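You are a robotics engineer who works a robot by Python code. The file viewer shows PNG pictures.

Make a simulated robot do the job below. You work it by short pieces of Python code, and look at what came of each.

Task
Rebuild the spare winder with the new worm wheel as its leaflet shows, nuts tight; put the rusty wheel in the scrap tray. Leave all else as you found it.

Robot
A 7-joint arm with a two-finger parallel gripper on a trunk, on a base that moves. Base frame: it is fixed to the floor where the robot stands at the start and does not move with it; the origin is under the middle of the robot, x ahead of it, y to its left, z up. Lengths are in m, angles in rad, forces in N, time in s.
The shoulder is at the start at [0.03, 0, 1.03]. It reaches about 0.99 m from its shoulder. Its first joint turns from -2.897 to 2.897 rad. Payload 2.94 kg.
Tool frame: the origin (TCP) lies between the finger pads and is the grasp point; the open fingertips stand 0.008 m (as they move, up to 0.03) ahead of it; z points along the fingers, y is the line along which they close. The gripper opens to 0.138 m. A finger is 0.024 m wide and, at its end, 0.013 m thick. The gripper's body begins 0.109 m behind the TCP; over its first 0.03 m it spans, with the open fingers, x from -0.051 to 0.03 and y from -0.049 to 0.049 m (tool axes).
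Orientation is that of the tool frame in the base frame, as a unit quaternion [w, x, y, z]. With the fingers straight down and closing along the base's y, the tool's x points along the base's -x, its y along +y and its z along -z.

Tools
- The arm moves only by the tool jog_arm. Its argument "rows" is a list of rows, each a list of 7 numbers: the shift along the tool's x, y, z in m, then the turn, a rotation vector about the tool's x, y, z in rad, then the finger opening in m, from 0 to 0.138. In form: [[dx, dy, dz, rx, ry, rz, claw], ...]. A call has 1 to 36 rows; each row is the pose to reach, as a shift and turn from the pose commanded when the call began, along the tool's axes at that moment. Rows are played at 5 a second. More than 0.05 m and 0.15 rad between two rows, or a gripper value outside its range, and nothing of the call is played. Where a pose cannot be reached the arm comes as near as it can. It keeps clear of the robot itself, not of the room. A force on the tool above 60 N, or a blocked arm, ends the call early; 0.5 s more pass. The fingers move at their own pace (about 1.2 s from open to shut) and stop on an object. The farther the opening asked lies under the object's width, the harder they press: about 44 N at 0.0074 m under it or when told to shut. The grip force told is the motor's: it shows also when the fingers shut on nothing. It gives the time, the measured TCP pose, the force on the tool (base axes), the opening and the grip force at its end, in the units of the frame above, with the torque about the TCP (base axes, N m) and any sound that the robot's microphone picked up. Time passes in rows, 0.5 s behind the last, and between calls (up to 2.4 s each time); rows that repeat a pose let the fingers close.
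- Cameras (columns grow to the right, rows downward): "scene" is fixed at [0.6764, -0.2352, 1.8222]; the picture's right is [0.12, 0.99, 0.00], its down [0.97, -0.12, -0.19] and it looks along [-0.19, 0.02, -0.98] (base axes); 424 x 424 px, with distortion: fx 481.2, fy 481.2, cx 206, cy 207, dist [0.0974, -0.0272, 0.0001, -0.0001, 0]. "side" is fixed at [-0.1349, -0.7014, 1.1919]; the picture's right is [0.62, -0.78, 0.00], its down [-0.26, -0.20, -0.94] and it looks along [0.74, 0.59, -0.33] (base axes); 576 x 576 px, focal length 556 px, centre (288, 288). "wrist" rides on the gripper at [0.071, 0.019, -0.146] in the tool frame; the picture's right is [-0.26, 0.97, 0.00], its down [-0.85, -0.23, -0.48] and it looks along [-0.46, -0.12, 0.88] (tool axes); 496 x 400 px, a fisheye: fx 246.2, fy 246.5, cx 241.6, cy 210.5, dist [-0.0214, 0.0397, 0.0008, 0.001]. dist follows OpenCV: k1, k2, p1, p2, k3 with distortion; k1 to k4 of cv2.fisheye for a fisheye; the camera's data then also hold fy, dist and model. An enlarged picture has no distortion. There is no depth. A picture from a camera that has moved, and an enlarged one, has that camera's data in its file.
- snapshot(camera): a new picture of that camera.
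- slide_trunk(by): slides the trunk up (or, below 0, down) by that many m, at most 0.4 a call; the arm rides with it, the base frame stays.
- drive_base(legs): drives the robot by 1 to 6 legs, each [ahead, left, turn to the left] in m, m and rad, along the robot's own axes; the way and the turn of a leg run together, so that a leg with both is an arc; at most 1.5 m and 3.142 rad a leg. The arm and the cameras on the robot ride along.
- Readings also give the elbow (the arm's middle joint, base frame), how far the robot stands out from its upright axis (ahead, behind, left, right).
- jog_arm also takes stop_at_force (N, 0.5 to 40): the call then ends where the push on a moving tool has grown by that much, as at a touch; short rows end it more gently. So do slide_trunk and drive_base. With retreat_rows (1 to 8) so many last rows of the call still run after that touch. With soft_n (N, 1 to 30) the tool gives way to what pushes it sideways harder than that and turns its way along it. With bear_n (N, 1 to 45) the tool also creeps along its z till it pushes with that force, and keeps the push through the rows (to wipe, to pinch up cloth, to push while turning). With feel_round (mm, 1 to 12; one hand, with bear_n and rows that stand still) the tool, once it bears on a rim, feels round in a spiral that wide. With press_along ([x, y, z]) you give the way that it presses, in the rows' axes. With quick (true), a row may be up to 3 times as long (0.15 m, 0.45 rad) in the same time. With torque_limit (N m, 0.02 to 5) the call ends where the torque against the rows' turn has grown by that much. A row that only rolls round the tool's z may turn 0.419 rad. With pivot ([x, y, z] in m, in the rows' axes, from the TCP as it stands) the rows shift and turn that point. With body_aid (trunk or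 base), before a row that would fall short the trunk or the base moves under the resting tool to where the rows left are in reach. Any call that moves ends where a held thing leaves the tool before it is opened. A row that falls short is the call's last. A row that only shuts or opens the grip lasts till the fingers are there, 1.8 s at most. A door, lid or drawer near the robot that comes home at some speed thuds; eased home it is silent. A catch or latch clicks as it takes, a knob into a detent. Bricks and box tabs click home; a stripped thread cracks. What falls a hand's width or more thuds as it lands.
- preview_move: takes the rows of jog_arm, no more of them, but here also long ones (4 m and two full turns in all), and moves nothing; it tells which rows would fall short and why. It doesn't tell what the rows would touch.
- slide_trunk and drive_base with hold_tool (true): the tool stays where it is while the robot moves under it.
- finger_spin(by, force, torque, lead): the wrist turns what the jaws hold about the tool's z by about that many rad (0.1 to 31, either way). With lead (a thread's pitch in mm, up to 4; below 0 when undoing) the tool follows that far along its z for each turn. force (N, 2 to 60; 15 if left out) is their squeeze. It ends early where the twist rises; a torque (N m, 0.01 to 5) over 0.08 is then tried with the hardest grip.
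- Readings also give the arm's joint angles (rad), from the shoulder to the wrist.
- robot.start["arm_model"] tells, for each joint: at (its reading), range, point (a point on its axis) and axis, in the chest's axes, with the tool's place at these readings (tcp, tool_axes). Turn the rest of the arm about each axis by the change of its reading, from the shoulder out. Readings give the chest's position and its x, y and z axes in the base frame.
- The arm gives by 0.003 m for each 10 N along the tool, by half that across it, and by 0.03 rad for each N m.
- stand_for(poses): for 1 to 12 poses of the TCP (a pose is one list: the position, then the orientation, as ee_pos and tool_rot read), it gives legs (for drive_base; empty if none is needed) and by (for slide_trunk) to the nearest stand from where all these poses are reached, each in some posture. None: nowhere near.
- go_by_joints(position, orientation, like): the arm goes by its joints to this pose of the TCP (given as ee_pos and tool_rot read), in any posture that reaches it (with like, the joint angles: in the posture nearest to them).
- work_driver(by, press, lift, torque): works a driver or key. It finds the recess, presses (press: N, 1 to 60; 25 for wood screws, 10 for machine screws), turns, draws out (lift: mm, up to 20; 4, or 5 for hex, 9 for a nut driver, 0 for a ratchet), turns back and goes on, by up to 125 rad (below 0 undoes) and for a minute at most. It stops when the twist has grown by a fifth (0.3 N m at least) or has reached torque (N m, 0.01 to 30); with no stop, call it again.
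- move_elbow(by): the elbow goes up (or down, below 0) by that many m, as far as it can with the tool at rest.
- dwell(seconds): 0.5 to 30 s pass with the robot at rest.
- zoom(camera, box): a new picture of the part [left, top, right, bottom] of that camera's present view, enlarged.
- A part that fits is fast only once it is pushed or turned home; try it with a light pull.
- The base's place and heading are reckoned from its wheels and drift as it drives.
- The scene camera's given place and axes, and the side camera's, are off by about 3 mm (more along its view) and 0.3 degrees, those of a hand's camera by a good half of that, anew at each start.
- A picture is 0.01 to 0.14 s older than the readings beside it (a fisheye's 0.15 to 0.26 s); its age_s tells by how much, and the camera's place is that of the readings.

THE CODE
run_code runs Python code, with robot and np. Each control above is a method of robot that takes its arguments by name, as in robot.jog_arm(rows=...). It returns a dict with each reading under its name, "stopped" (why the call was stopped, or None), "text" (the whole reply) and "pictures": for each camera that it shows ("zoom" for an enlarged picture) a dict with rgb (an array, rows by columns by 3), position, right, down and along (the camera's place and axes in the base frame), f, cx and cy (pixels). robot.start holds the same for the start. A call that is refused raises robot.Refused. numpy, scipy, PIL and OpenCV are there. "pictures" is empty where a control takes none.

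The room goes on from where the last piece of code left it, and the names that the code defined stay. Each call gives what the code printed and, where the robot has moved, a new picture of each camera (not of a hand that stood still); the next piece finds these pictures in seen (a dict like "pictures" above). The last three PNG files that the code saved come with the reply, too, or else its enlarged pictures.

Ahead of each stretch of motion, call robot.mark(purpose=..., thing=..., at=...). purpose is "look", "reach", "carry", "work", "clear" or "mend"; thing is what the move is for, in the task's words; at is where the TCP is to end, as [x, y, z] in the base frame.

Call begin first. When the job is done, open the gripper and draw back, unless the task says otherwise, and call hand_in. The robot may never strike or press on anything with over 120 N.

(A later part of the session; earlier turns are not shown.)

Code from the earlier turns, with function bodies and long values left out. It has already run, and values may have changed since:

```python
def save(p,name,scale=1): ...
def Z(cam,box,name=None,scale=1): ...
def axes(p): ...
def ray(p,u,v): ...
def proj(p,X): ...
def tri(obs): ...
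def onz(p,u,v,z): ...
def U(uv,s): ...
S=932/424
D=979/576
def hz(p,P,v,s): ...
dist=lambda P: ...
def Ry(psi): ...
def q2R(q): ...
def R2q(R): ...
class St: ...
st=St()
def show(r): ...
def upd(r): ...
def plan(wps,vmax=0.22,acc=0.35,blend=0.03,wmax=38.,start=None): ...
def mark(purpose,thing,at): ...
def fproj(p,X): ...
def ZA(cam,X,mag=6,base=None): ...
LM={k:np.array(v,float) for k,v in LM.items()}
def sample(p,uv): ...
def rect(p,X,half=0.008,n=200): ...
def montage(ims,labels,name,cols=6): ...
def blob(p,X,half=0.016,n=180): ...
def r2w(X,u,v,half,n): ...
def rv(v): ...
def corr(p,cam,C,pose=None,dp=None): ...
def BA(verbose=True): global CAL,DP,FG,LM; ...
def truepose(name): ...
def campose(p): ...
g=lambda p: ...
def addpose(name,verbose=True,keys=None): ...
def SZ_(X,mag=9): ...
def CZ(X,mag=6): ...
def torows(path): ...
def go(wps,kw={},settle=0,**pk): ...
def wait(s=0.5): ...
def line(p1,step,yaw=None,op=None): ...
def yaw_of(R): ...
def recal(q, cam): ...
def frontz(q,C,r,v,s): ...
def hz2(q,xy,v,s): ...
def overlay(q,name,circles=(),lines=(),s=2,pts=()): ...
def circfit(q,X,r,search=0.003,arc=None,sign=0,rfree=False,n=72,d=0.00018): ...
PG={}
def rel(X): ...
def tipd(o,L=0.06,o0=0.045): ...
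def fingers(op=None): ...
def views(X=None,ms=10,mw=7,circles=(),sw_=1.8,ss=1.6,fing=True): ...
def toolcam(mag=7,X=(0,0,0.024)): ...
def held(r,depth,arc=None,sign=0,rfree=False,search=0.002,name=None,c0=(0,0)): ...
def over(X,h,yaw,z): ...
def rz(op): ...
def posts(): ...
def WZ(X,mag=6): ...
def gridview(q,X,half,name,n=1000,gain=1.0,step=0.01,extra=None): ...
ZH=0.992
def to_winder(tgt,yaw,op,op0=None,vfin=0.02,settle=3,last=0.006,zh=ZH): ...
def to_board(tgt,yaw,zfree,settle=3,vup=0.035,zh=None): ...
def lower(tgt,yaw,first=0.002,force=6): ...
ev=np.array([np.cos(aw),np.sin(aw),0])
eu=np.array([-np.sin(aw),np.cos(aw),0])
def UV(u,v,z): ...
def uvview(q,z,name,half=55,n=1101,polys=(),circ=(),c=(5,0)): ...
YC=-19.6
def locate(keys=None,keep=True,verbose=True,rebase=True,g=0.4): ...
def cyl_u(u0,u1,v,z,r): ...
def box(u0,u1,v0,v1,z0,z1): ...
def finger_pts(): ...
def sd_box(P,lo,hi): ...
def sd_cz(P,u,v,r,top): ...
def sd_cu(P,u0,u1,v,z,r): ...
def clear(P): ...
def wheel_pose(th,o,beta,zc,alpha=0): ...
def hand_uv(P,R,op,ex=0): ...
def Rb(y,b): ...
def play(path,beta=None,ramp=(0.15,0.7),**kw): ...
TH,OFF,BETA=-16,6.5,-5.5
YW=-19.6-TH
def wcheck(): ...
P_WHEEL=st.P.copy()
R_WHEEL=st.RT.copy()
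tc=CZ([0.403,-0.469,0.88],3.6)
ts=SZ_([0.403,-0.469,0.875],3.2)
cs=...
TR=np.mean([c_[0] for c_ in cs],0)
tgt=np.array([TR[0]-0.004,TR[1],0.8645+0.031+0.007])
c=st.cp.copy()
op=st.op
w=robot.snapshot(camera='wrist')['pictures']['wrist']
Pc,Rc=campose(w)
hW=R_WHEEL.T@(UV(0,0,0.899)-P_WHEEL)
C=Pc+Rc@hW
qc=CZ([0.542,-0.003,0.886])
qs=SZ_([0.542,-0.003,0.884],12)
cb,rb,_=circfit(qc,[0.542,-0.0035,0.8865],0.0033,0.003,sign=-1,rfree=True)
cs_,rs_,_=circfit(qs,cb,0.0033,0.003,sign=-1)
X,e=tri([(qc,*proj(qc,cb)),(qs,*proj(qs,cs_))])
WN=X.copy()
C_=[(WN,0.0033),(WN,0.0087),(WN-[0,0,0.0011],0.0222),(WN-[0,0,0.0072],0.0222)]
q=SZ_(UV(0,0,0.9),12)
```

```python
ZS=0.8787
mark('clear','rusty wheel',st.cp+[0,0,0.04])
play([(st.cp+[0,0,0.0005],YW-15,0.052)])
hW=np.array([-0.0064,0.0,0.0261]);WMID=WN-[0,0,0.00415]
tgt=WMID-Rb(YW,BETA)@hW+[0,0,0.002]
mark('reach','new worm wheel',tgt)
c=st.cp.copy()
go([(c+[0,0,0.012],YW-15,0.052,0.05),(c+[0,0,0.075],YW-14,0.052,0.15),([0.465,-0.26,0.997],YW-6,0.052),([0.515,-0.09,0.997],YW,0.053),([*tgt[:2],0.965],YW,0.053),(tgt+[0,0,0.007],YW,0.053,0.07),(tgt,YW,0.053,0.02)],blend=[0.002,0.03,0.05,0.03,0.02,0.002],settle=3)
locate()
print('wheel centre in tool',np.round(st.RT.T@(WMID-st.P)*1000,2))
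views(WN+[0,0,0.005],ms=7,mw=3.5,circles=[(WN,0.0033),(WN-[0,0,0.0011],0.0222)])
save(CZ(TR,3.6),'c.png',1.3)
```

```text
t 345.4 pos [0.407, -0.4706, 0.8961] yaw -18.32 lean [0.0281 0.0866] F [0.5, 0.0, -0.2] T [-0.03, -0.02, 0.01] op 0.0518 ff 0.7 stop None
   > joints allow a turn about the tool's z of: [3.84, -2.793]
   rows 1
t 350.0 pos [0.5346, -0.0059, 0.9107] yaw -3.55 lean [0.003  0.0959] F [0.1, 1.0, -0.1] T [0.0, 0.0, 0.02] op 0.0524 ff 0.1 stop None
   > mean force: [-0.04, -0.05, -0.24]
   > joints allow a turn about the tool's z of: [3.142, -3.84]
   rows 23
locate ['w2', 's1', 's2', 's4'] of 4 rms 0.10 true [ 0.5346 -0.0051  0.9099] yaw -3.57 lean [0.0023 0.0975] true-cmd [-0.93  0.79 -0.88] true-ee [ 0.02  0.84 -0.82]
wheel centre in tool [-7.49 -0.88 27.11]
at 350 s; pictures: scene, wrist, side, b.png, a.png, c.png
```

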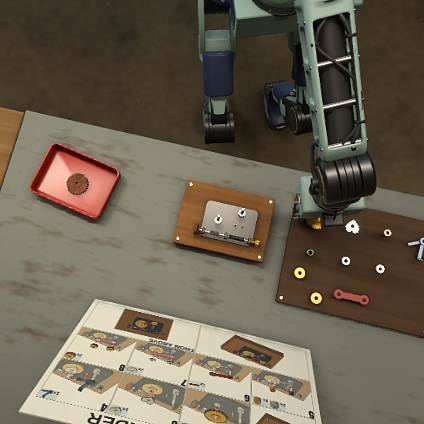

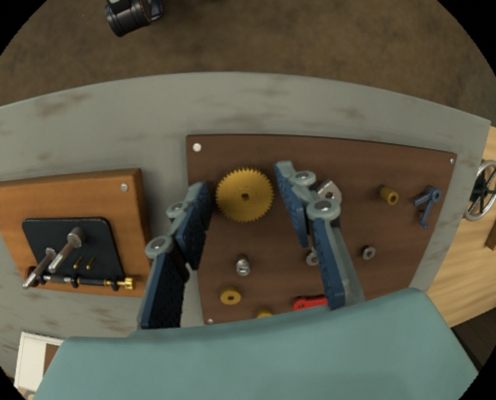

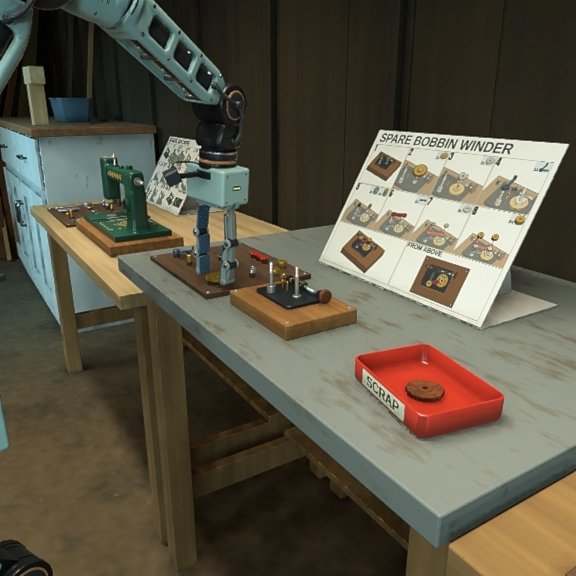

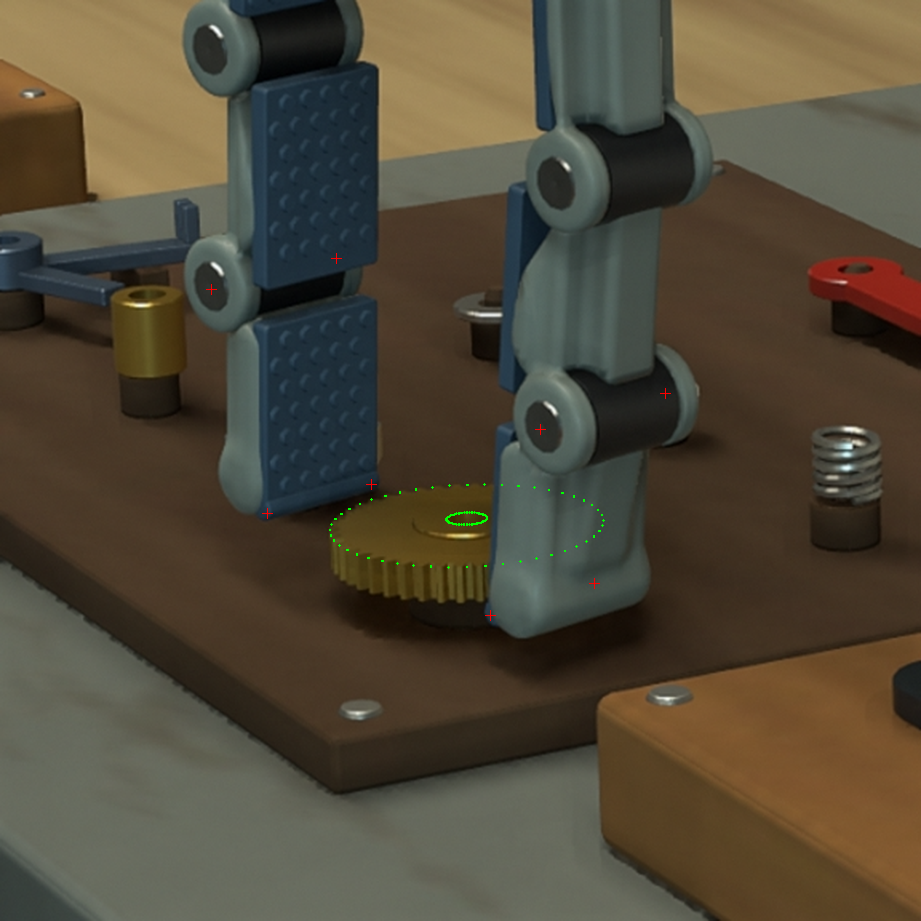

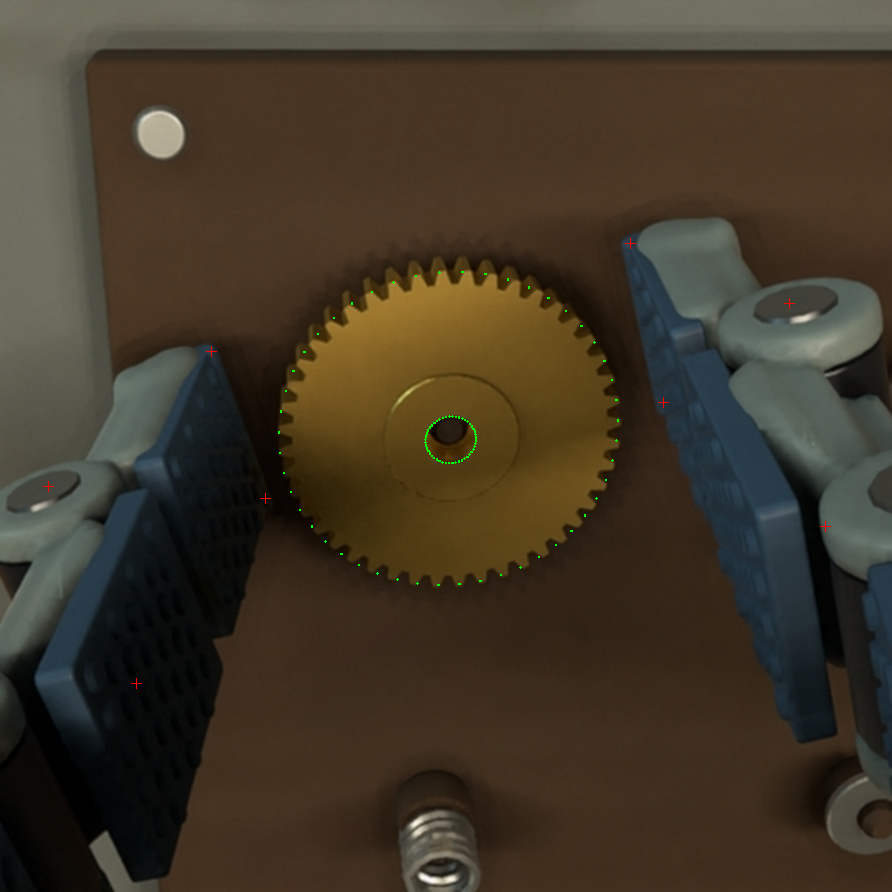

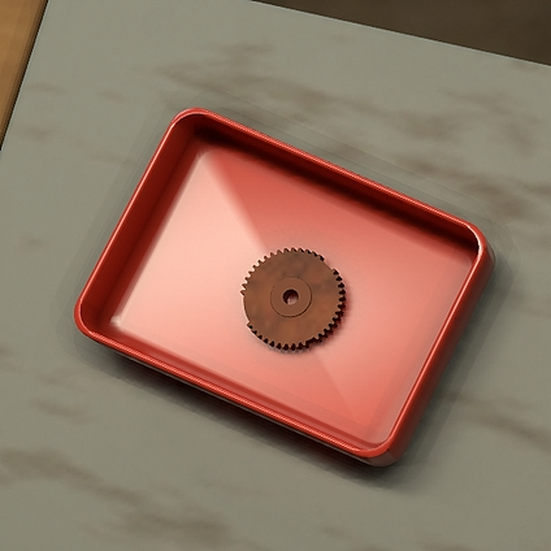

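```python
c=WMID-Rb(YW,BETA)@hW+[0,0,-0.0004]
mark('reach','new worm wheel',c)
play([(c,YW,0.049),(c,YW,0.049),(c,YW,0.0385),(c,YW,0.0385)])
locate(rebase=False,keep=False);hW=st.RT.T@(WMID-st.P);print('wheel centre in tool',np.round(hW*1000,2))
assert st.r['finger_force']>8
A=np.array([0.5253,-0.1965,0.9412]);B=np.array([0.5186,-0.1497,0.9412]);ZT=0.9433
tgt=np.array([A[0],A[1],ZT+0.0041+0.004])-Rb(YW,BETA)@hW
mark('carry','new worm wheel',tgt)
c=st.cp.copy();op=st.op
go([(c+[0,0,0.010],YW,op,0.03),(c+[0,0,0.07],YW,op,0.12),([0.522,-0.10,0.999],YW,op),([*tgt[:2],0.999],YW,op),(tgt+[0,0,0.005],YW,op,0.05),(tgt,YW,op,0.015)],blend=[0.002,0.03,0.03,0.012,0.002],vmax=0.18,settle=3)
locate()
C=st.P+st.RT@hW
q=WZ(C,3.5);cb,rb,s_=circfit(q,C+[0,0,0.00405],0.0033,0.0015);print('bore fit - model',np.round((cb-C)*1000,2),s_)
print('post - wheel',np.round((np.r_[A[:2],ZT]-C)*1000,2))
views(C,ms=8,mw=3.5,circles=[(cb,0.0033),(C+[0,0,0.003],0.0222),(C-[0,0,0.003],0.0222),([*A[:2],ZT],0.0018,(255,0,0)),([*A[:2],0.895],0.007,(255,0,0))],fing=False)
```

```text
t 351.2 pos [0.5353, -0.0059, 0.9088] yaw -3.55 lean [0.003  0.0959] F [-0.2, 0.3, 0.0] T [0.02, -0.03, 0.01] op 0.0422 ff 17.2 stop None
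   > joints allow a turn about the tool's z of: [3.142, -3.84]
   rows 4
locate ['w2', 's1', 's2', 's4'] of 4 rms 0.09 true [ 0.5354 -0.0062  0.9089] yaw -3.58 lean [0.0021 0.098 ] true-cmd [-0.12 -0.4   0.51] true-ee [ 0.13 -0.35  0.07]
wheel centre in tool [-6.6   0.34 26.22]
t 354.5 pos [0.5203, -0.1994, 0.9786] yaw -3.56 lean [0.0049 0.0938] F [0.9, -0.8, 0.1] T [-0.03, 0.02, -0.02] op 0.0422 ff 17.0 stop None
   > mean force: [0.28, -0.23, -0.79]
   > joints allow a turn about the tool's z of: [3.491, -3.316]
   rows 16
locate ['w1', 'w2', 's1', 's2', 's3'] of 5 rms 0.18 true [ 0.5199 -0.1997  0.978 ] yaw -3.51 lean [0.0036 0.0966] true-cmd [ 1.41 -0.77  0.52] true-ee [-0.36 -0.3  -0.61]
bore fit - model [-0.05 -0.57  4.05] 5.060835913226212
post - wheel [-1.35  0.73 -8.61]
at 355 s; pictures: scene, wrist, side, b.png, a.png
```

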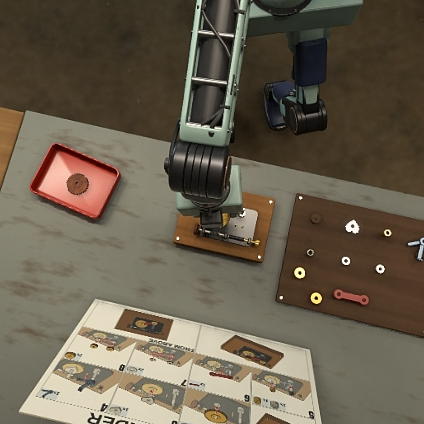

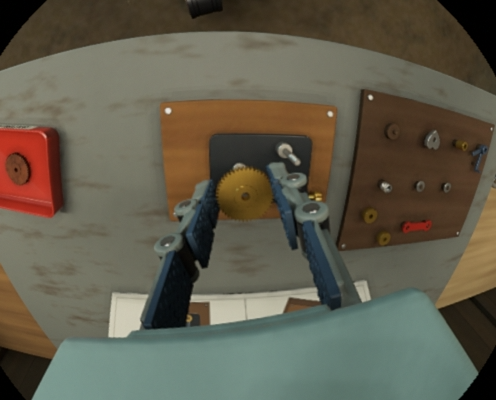

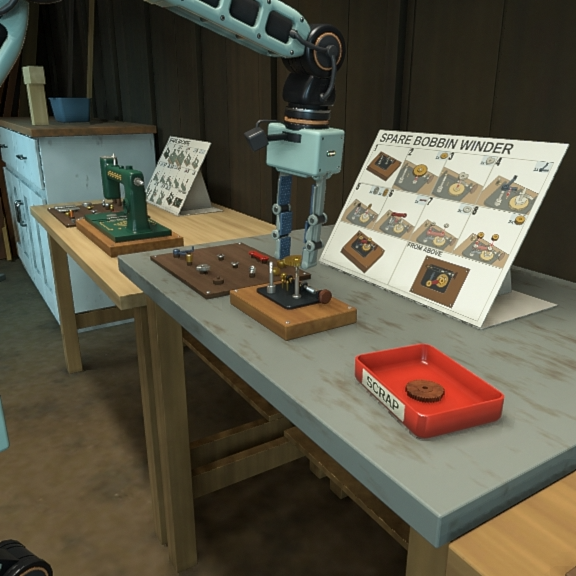

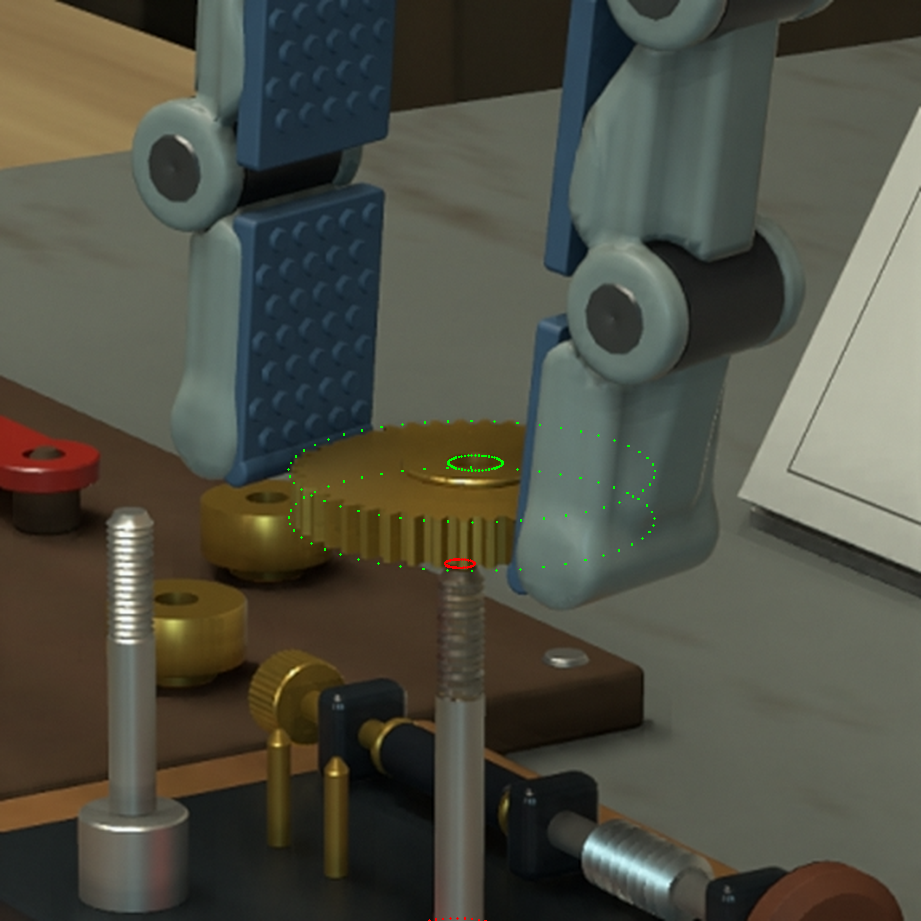

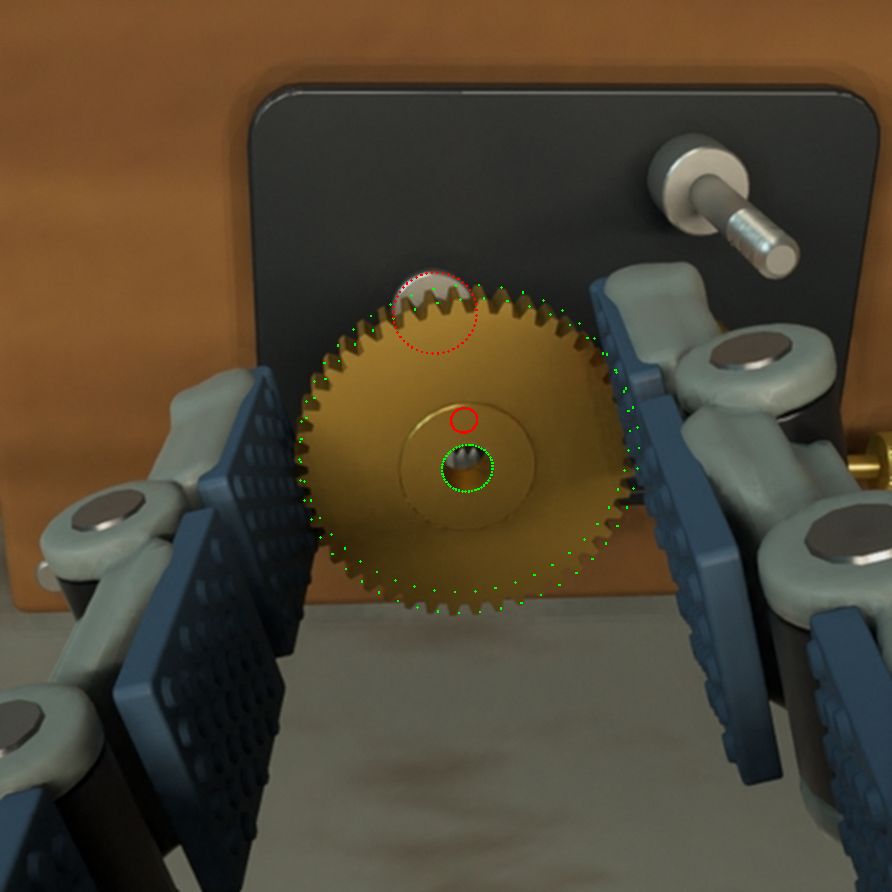

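```python
hW=st.RT.T@(np.r_[cb[:2],C[2]]-st.P)
tgt=np.array([A[0],A[1],0.899])-Rb(YW,BETA)@hW
mark('carry','new worm wheel',tgt)
def insert(tgt,yaw,entry,force=6,extra=0.0008):
    """over the post, slowly through the entry height (TCP), then down to the seat"""
    z0=st.cp[2];zs=[z0-0.0003,z0-0.001];z=z0-0.001
    while z>entry-0.004: z-=0.0015;zs.append(z)
    n=max(1,int(np.ceil((z-tgt[2]-0.004)/0.0045)));zs+=list(np.linspace(z,tgt[2]+0.004,n+1)[1:]) if z>tgt[2]+0.004 else []
    zs+=[tgt[2]+0.002,tgt[2]+0.0007,tgt[2]-extra/2,tgt[2]-extra]
    r=play([(np.r_[tgt[:2],z],yaw,st.op) for z in zs],stop_at_force=force)
    if r['stopped']: st.cp=np.r_[tgt[:2],st.p[2]-0.0006]
    return r
insert(tgt,YW,tgt[2]+ZT+0.0041-0.899)
locate(rebase=False,keep=False)
print('wheel centre',st.P+st.RT@hW)
views(UV(0,0,0.905),ms=8,mw=3.5,circles=[(UV(0,0,0.9021),0.0222),(UV(0,0,0.896),0.0222)],fing=False)
```

```text
t 357.6 pos [0.5186, -0.1975, 0.9575] yaw -3.56 lean [0.0049 0.0938] F [0.4, 0.1, 0.1] T [0.0, 0.0, 0.01] op 0.0412 ff 17.1 stop stopped in row 13: the force on the tool changed by as much as was asked; the commanded pose now lies on the row's line, as far along as the tool got
   > joints allow a turn about the tool's z of: [3.491, -3.316]
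   > stopped in row 13: the force on the tool changed by as much as was asked; the commanded pose now lies on the row's line, as far along as the tool got
   rows 21
locate ['w1', 'w2', 'w3', 's1', 's2', 's3'] of 6 rms 0.26 true [ 0.5181 -0.1984  0.9568] yaw -3.53 lean [0.0042 0.0964] true-cmd [-0.45 -0.09 -0.05] true-ee [-0.47 -0.95 -0.65]
wheel centre [ 0.5248 -0.1966  0.9308]
at 358 s; pictures: scene, wrist, side, b.png, a.png
```

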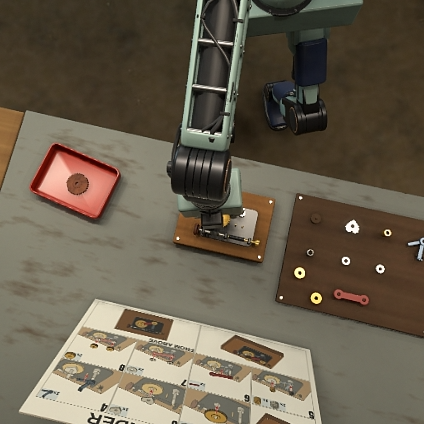

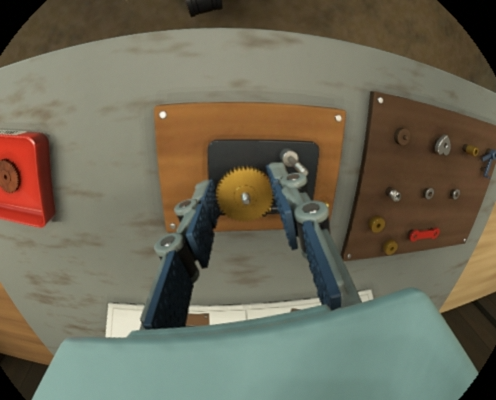

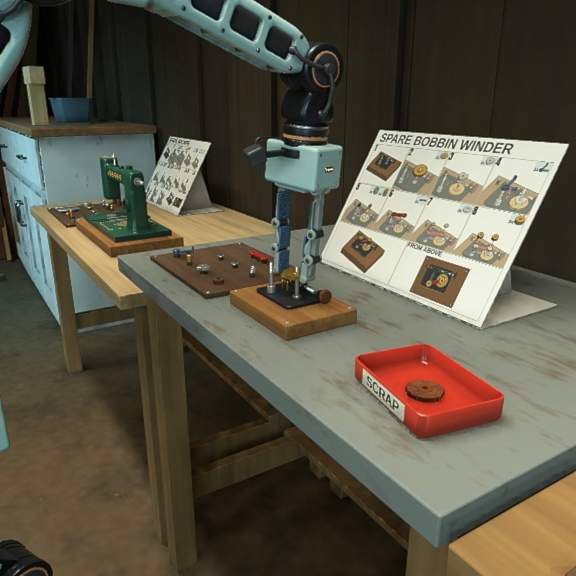

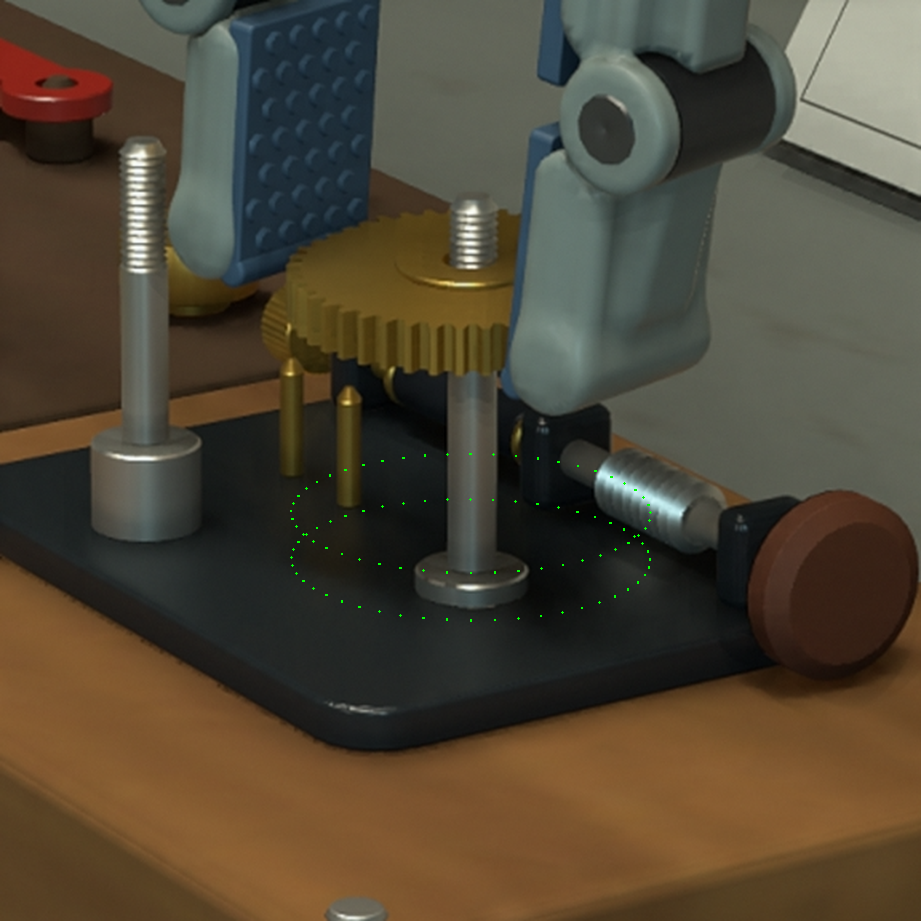

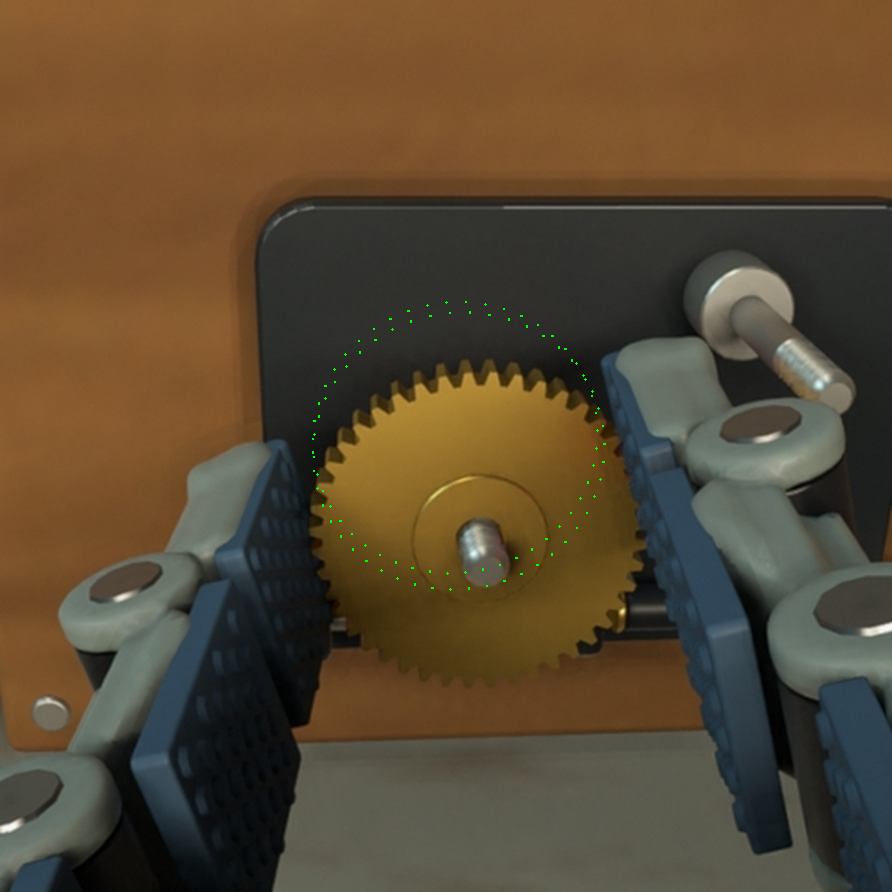

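```python
def ring(C,Rm,r,dz,n=48):
    t=np.linspace(0,2*np.pi,n+1);return C+np.c_[r*np.cos(t),r*np.sin(t),np.full_like(t,dz)]@Rm.T
C=st.P+st.RT@hW
q=SZ_(C,14);st.qs=q
Rt=rv(Ry(YW)[:,0]*np.radians(BETA))
im1=overlay(q,None,[(C+[0,0,0.003],0.0222),(C-[0,0,0.003],0.0222)],s=1.3)
im2=overlay(q,None,lines=[ring(C,Rt,0.0222,0.003),ring(C,Rt,0.0222,-0.003)],s=1.3)
montage([im1,im2],['level','leaning with the hand'],'a.png',cols=2)
qw=WZ(C,4);overlay(qw,'b.png',[(C+[0,0,0.003],0.0222),(C+[0,0,0.004],0.0087)],s=2)
```

```text
at 358 s; pictures: a.png, b.png
```

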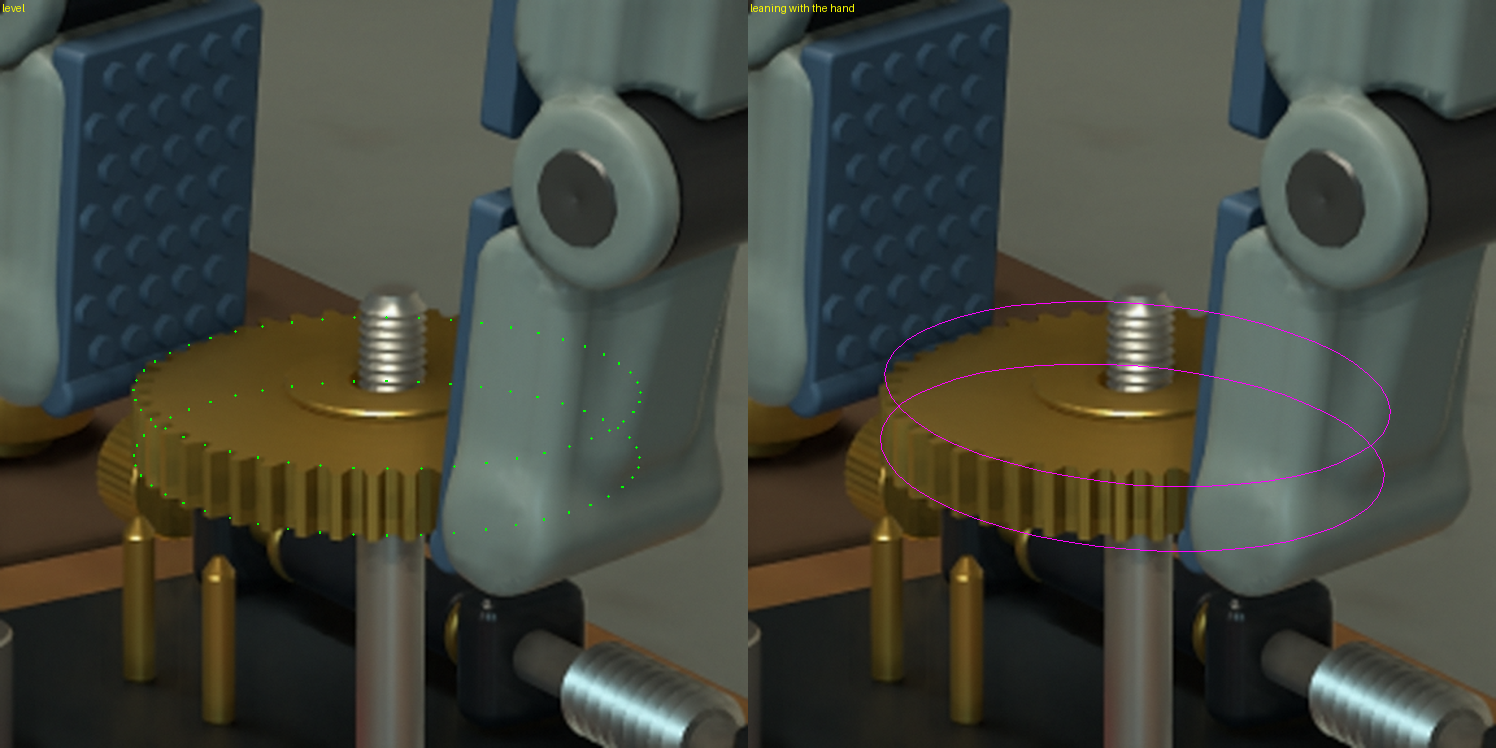

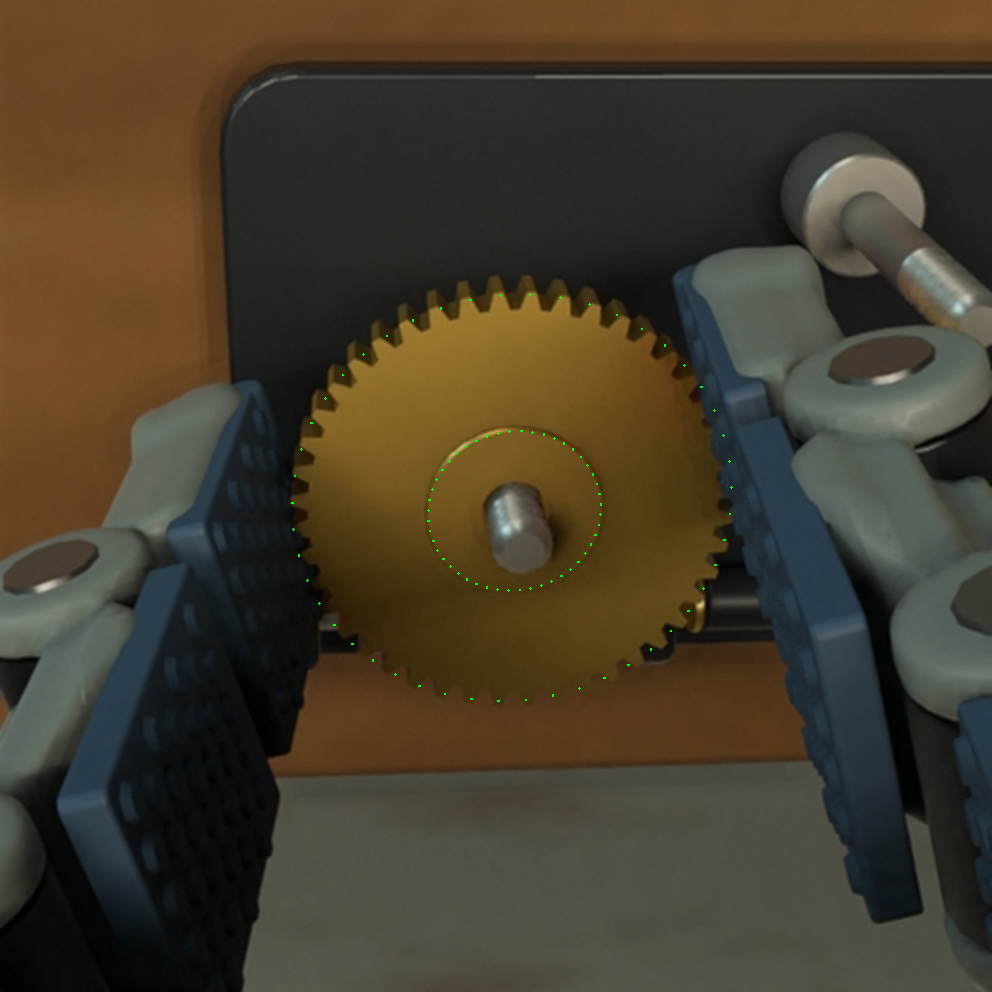

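```python
st.cp=st.P.copy()
tgt=np.array([A[0],A[1],0.899])-Rb(YW,BETA)@hW
def slide(tgt,yaw,force=7,extra=0.0008,first=(0.0,0.0008,0.002,0.0035)):
    z0=st.cp[2];zs=[z0-d for d in first];z=zs[-1]
    n=max(1,int(np.ceil((z-tgt[2]-0.004)/0.0045)));zs+=list(np.linspace(z,tgt[2]+0.004,n+1)[1:]) if z>tgt[2]+0.004 else []
    zs+=[tgt[2]+0.002,tgt[2]+0.0007,tgt[2]-extra/2,tgt[2]-extra]
    r=play([(np.r_[tgt[:2],z],yaw,st.op) for z in zs],stop_at_force=force)
    if r['stopped']: st.cp=np.r_[tgt[:2],st.p[2]-0.0006]
    return r
slide(tgt,YW)
locate(rebase=False,keep=False)
print('wheel centre',st.P+st.RT@hW)
views(UV(0,0,0.905),ms=8,mw=3.5,circles=[(UV(0,0,0.9021),0.0222),(UV(0,0,0.896),0.0222)],fing=False)
```

```text
t 360.7 pos [0.5191, -0.1987, 0.9255] yaw -3.56 lean [0.0069 0.0918] F [0.3, 0.7, 0.0] T [0.03, 0.0, 0.02] op 0.0412 ff 16.6 stop None
   > joints allow a turn about the tool's z of: [4.014, -3.316]
   rows 14
locate ['w1', 'w2', 's1', 's2', 's3'] of 5 rms 0.21 true [ 0.5185 -0.1985  0.9246] yaw -3.53 lean [0.0062 0.0954] true-cmd [-0.1  -0.19  0.34] true-ee [-0.62  0.16 -0.89]
wheel centre [ 0.5252 -0.1967  0.8985]
at 361 s; pictures: scene, wrist, side, b.png, a.png
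```

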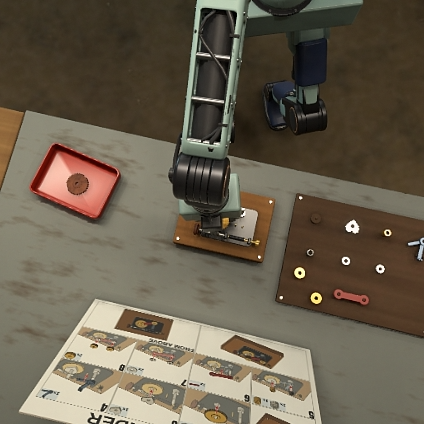

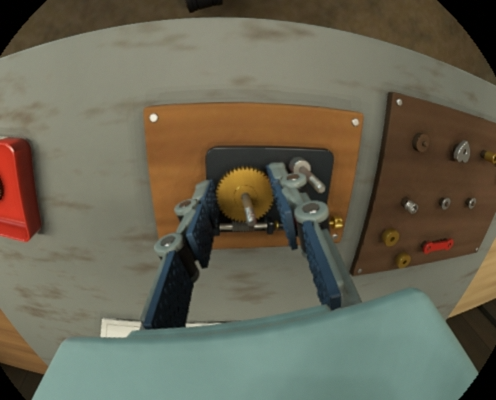

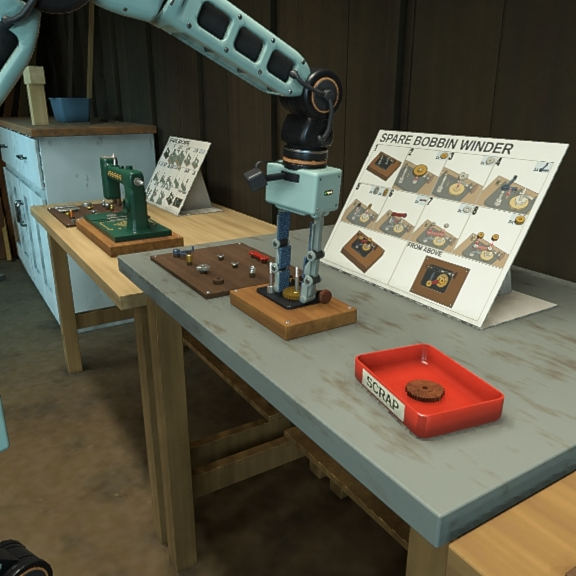

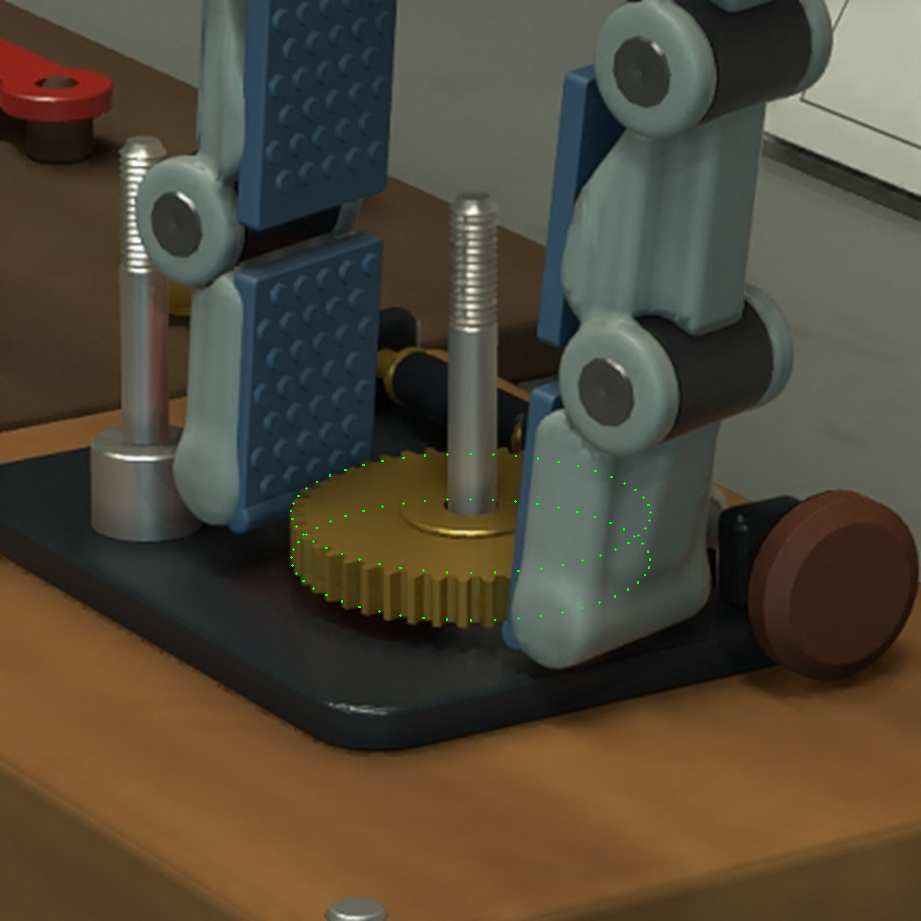

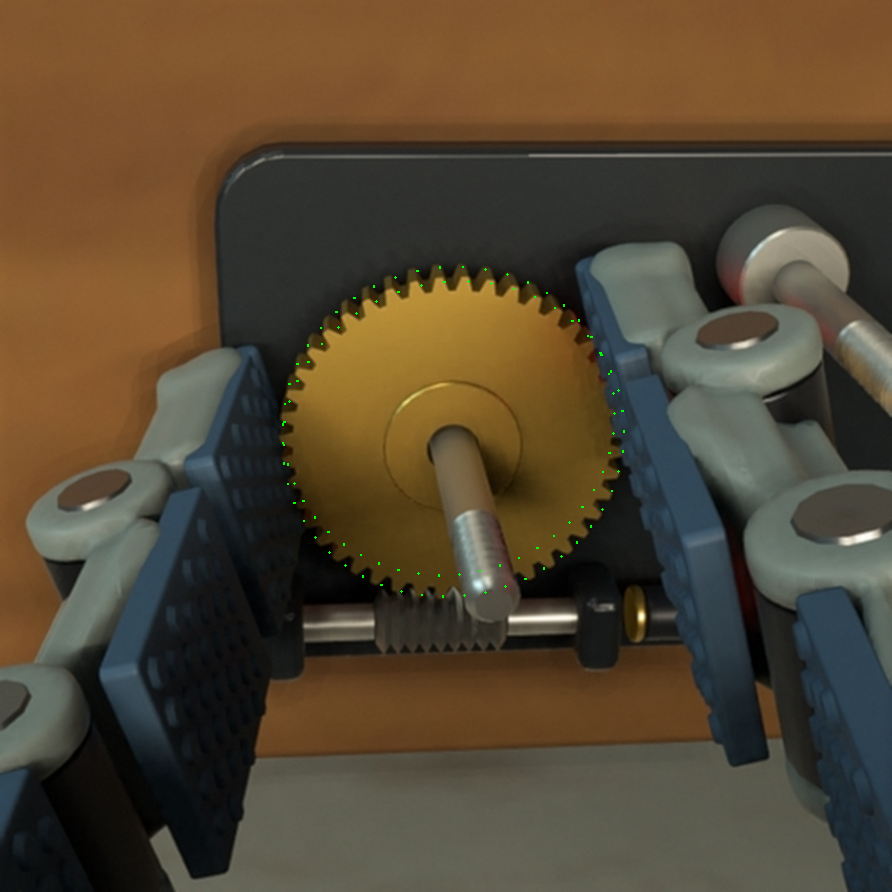

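```python
mark('clear','new worm wheel',st.cp+[0,0,0.06])
c=st.cp.copy()
play([(c,YW,0.047)])
tgt=over(PG['p1'],np.array([0.003,0,0]),YC,ZS+0.003+rz(0.0258)+0.0015)
mark('reach','heart cam',tgt)
def from_winder(tgt,yaw,op,zfree=0.975,vup=0.06,settle=3,kw={},zh=ZH+0.003,keep=True):
    c=st.cp.copy();y0=yaw_of(st.R);tgt=np.array(tgt,float);op0=st.op
    d=tgt[:2]-c[:2];L=np.linalg.norm(d);via=c[:2]+d/L*min(0.07,L/2)
    return go([([c[0],c[1],zfree],y0,op0,vup),([c[0],c[1],zh],y0,op0,0.1),([*via,zh],y0+(yaw-y0)*0.35,(op+op0)/2),([*tgt[:2],tgt[2]+0.04],yaw,op),(tgt+[0,0,0.006],yaw,op,0.07),(tgt,yaw,op,0.02)],blend=[0.002,0.018,0.03,0.02,0.002],settle=settle,kw=kw)
from_winder(tgt,YC,0.035,vup=0.045,kw=dict(beta=0,ramp=(0.38,0.65)))
locate()
q=WZ([*PG['p1'][:2],ZS+0.006]);cb,rb,s_=circfit(q,[*PG['p1'][:2],ZS+0.006],0.0034,0.0012);print('bore',cb,s_,'in tool',np.round(st.RT.T@(cb-st.P)*1000,2))
views(cb,ms=9,mw=5,circles=[(cb,0.0034)])
overlay(SZ_(UV(0,0,0.905),10),'c.png',[(UV(0,0,0.9021),0.0222),(UV(0,0,0.896),0.0222)],s=1.4)
```

```text
t 361.5 pos [0.5191, -0.1987, 0.9255] yaw -3.45 lean [0.0088 0.0917] F [0.1, 0.6, 0.6] T [0.02, 0.02, -0.01] op 0.0472 ff 0.1 stop None
   > mean force: [-0.05, -0.13, 0.16]
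   > joints allow a turn about the tool's z of: [4.014, -3.316]
   rows 1
t 365.6 pos [0.568, 0.0609, 0.9096] yaw -19.56 lean [ 0.0029 -0.0066] F [0.1, 0.3, 0.0] T [0.0, 0.0, -0.02] op 0.0358 ff 0.1 stop None
   > mean force: [0.27, 0.19, 0.02]
   > joints allow a turn about the tool's z of: [3.142, -4.189]
   rows 20
locate ['w2', 'w4', 's1', 's2', 's3', 's4'] of 6 rms 0.37 true [0.5679 0.0615 0.9086] yaw -19.56 lean [ 0.0032 -0.0057] true-cmd [-0.7   0.34 -0.53] true-ee [-0.14  0.6  -1.05]
bore [0.5664 0.0625 0.8847] 8.510689899798056 in tool [ 1.82  0.56 23.84]
at 366 s; pictures: scene, wrist, side, b.png, a.png, c.png
```

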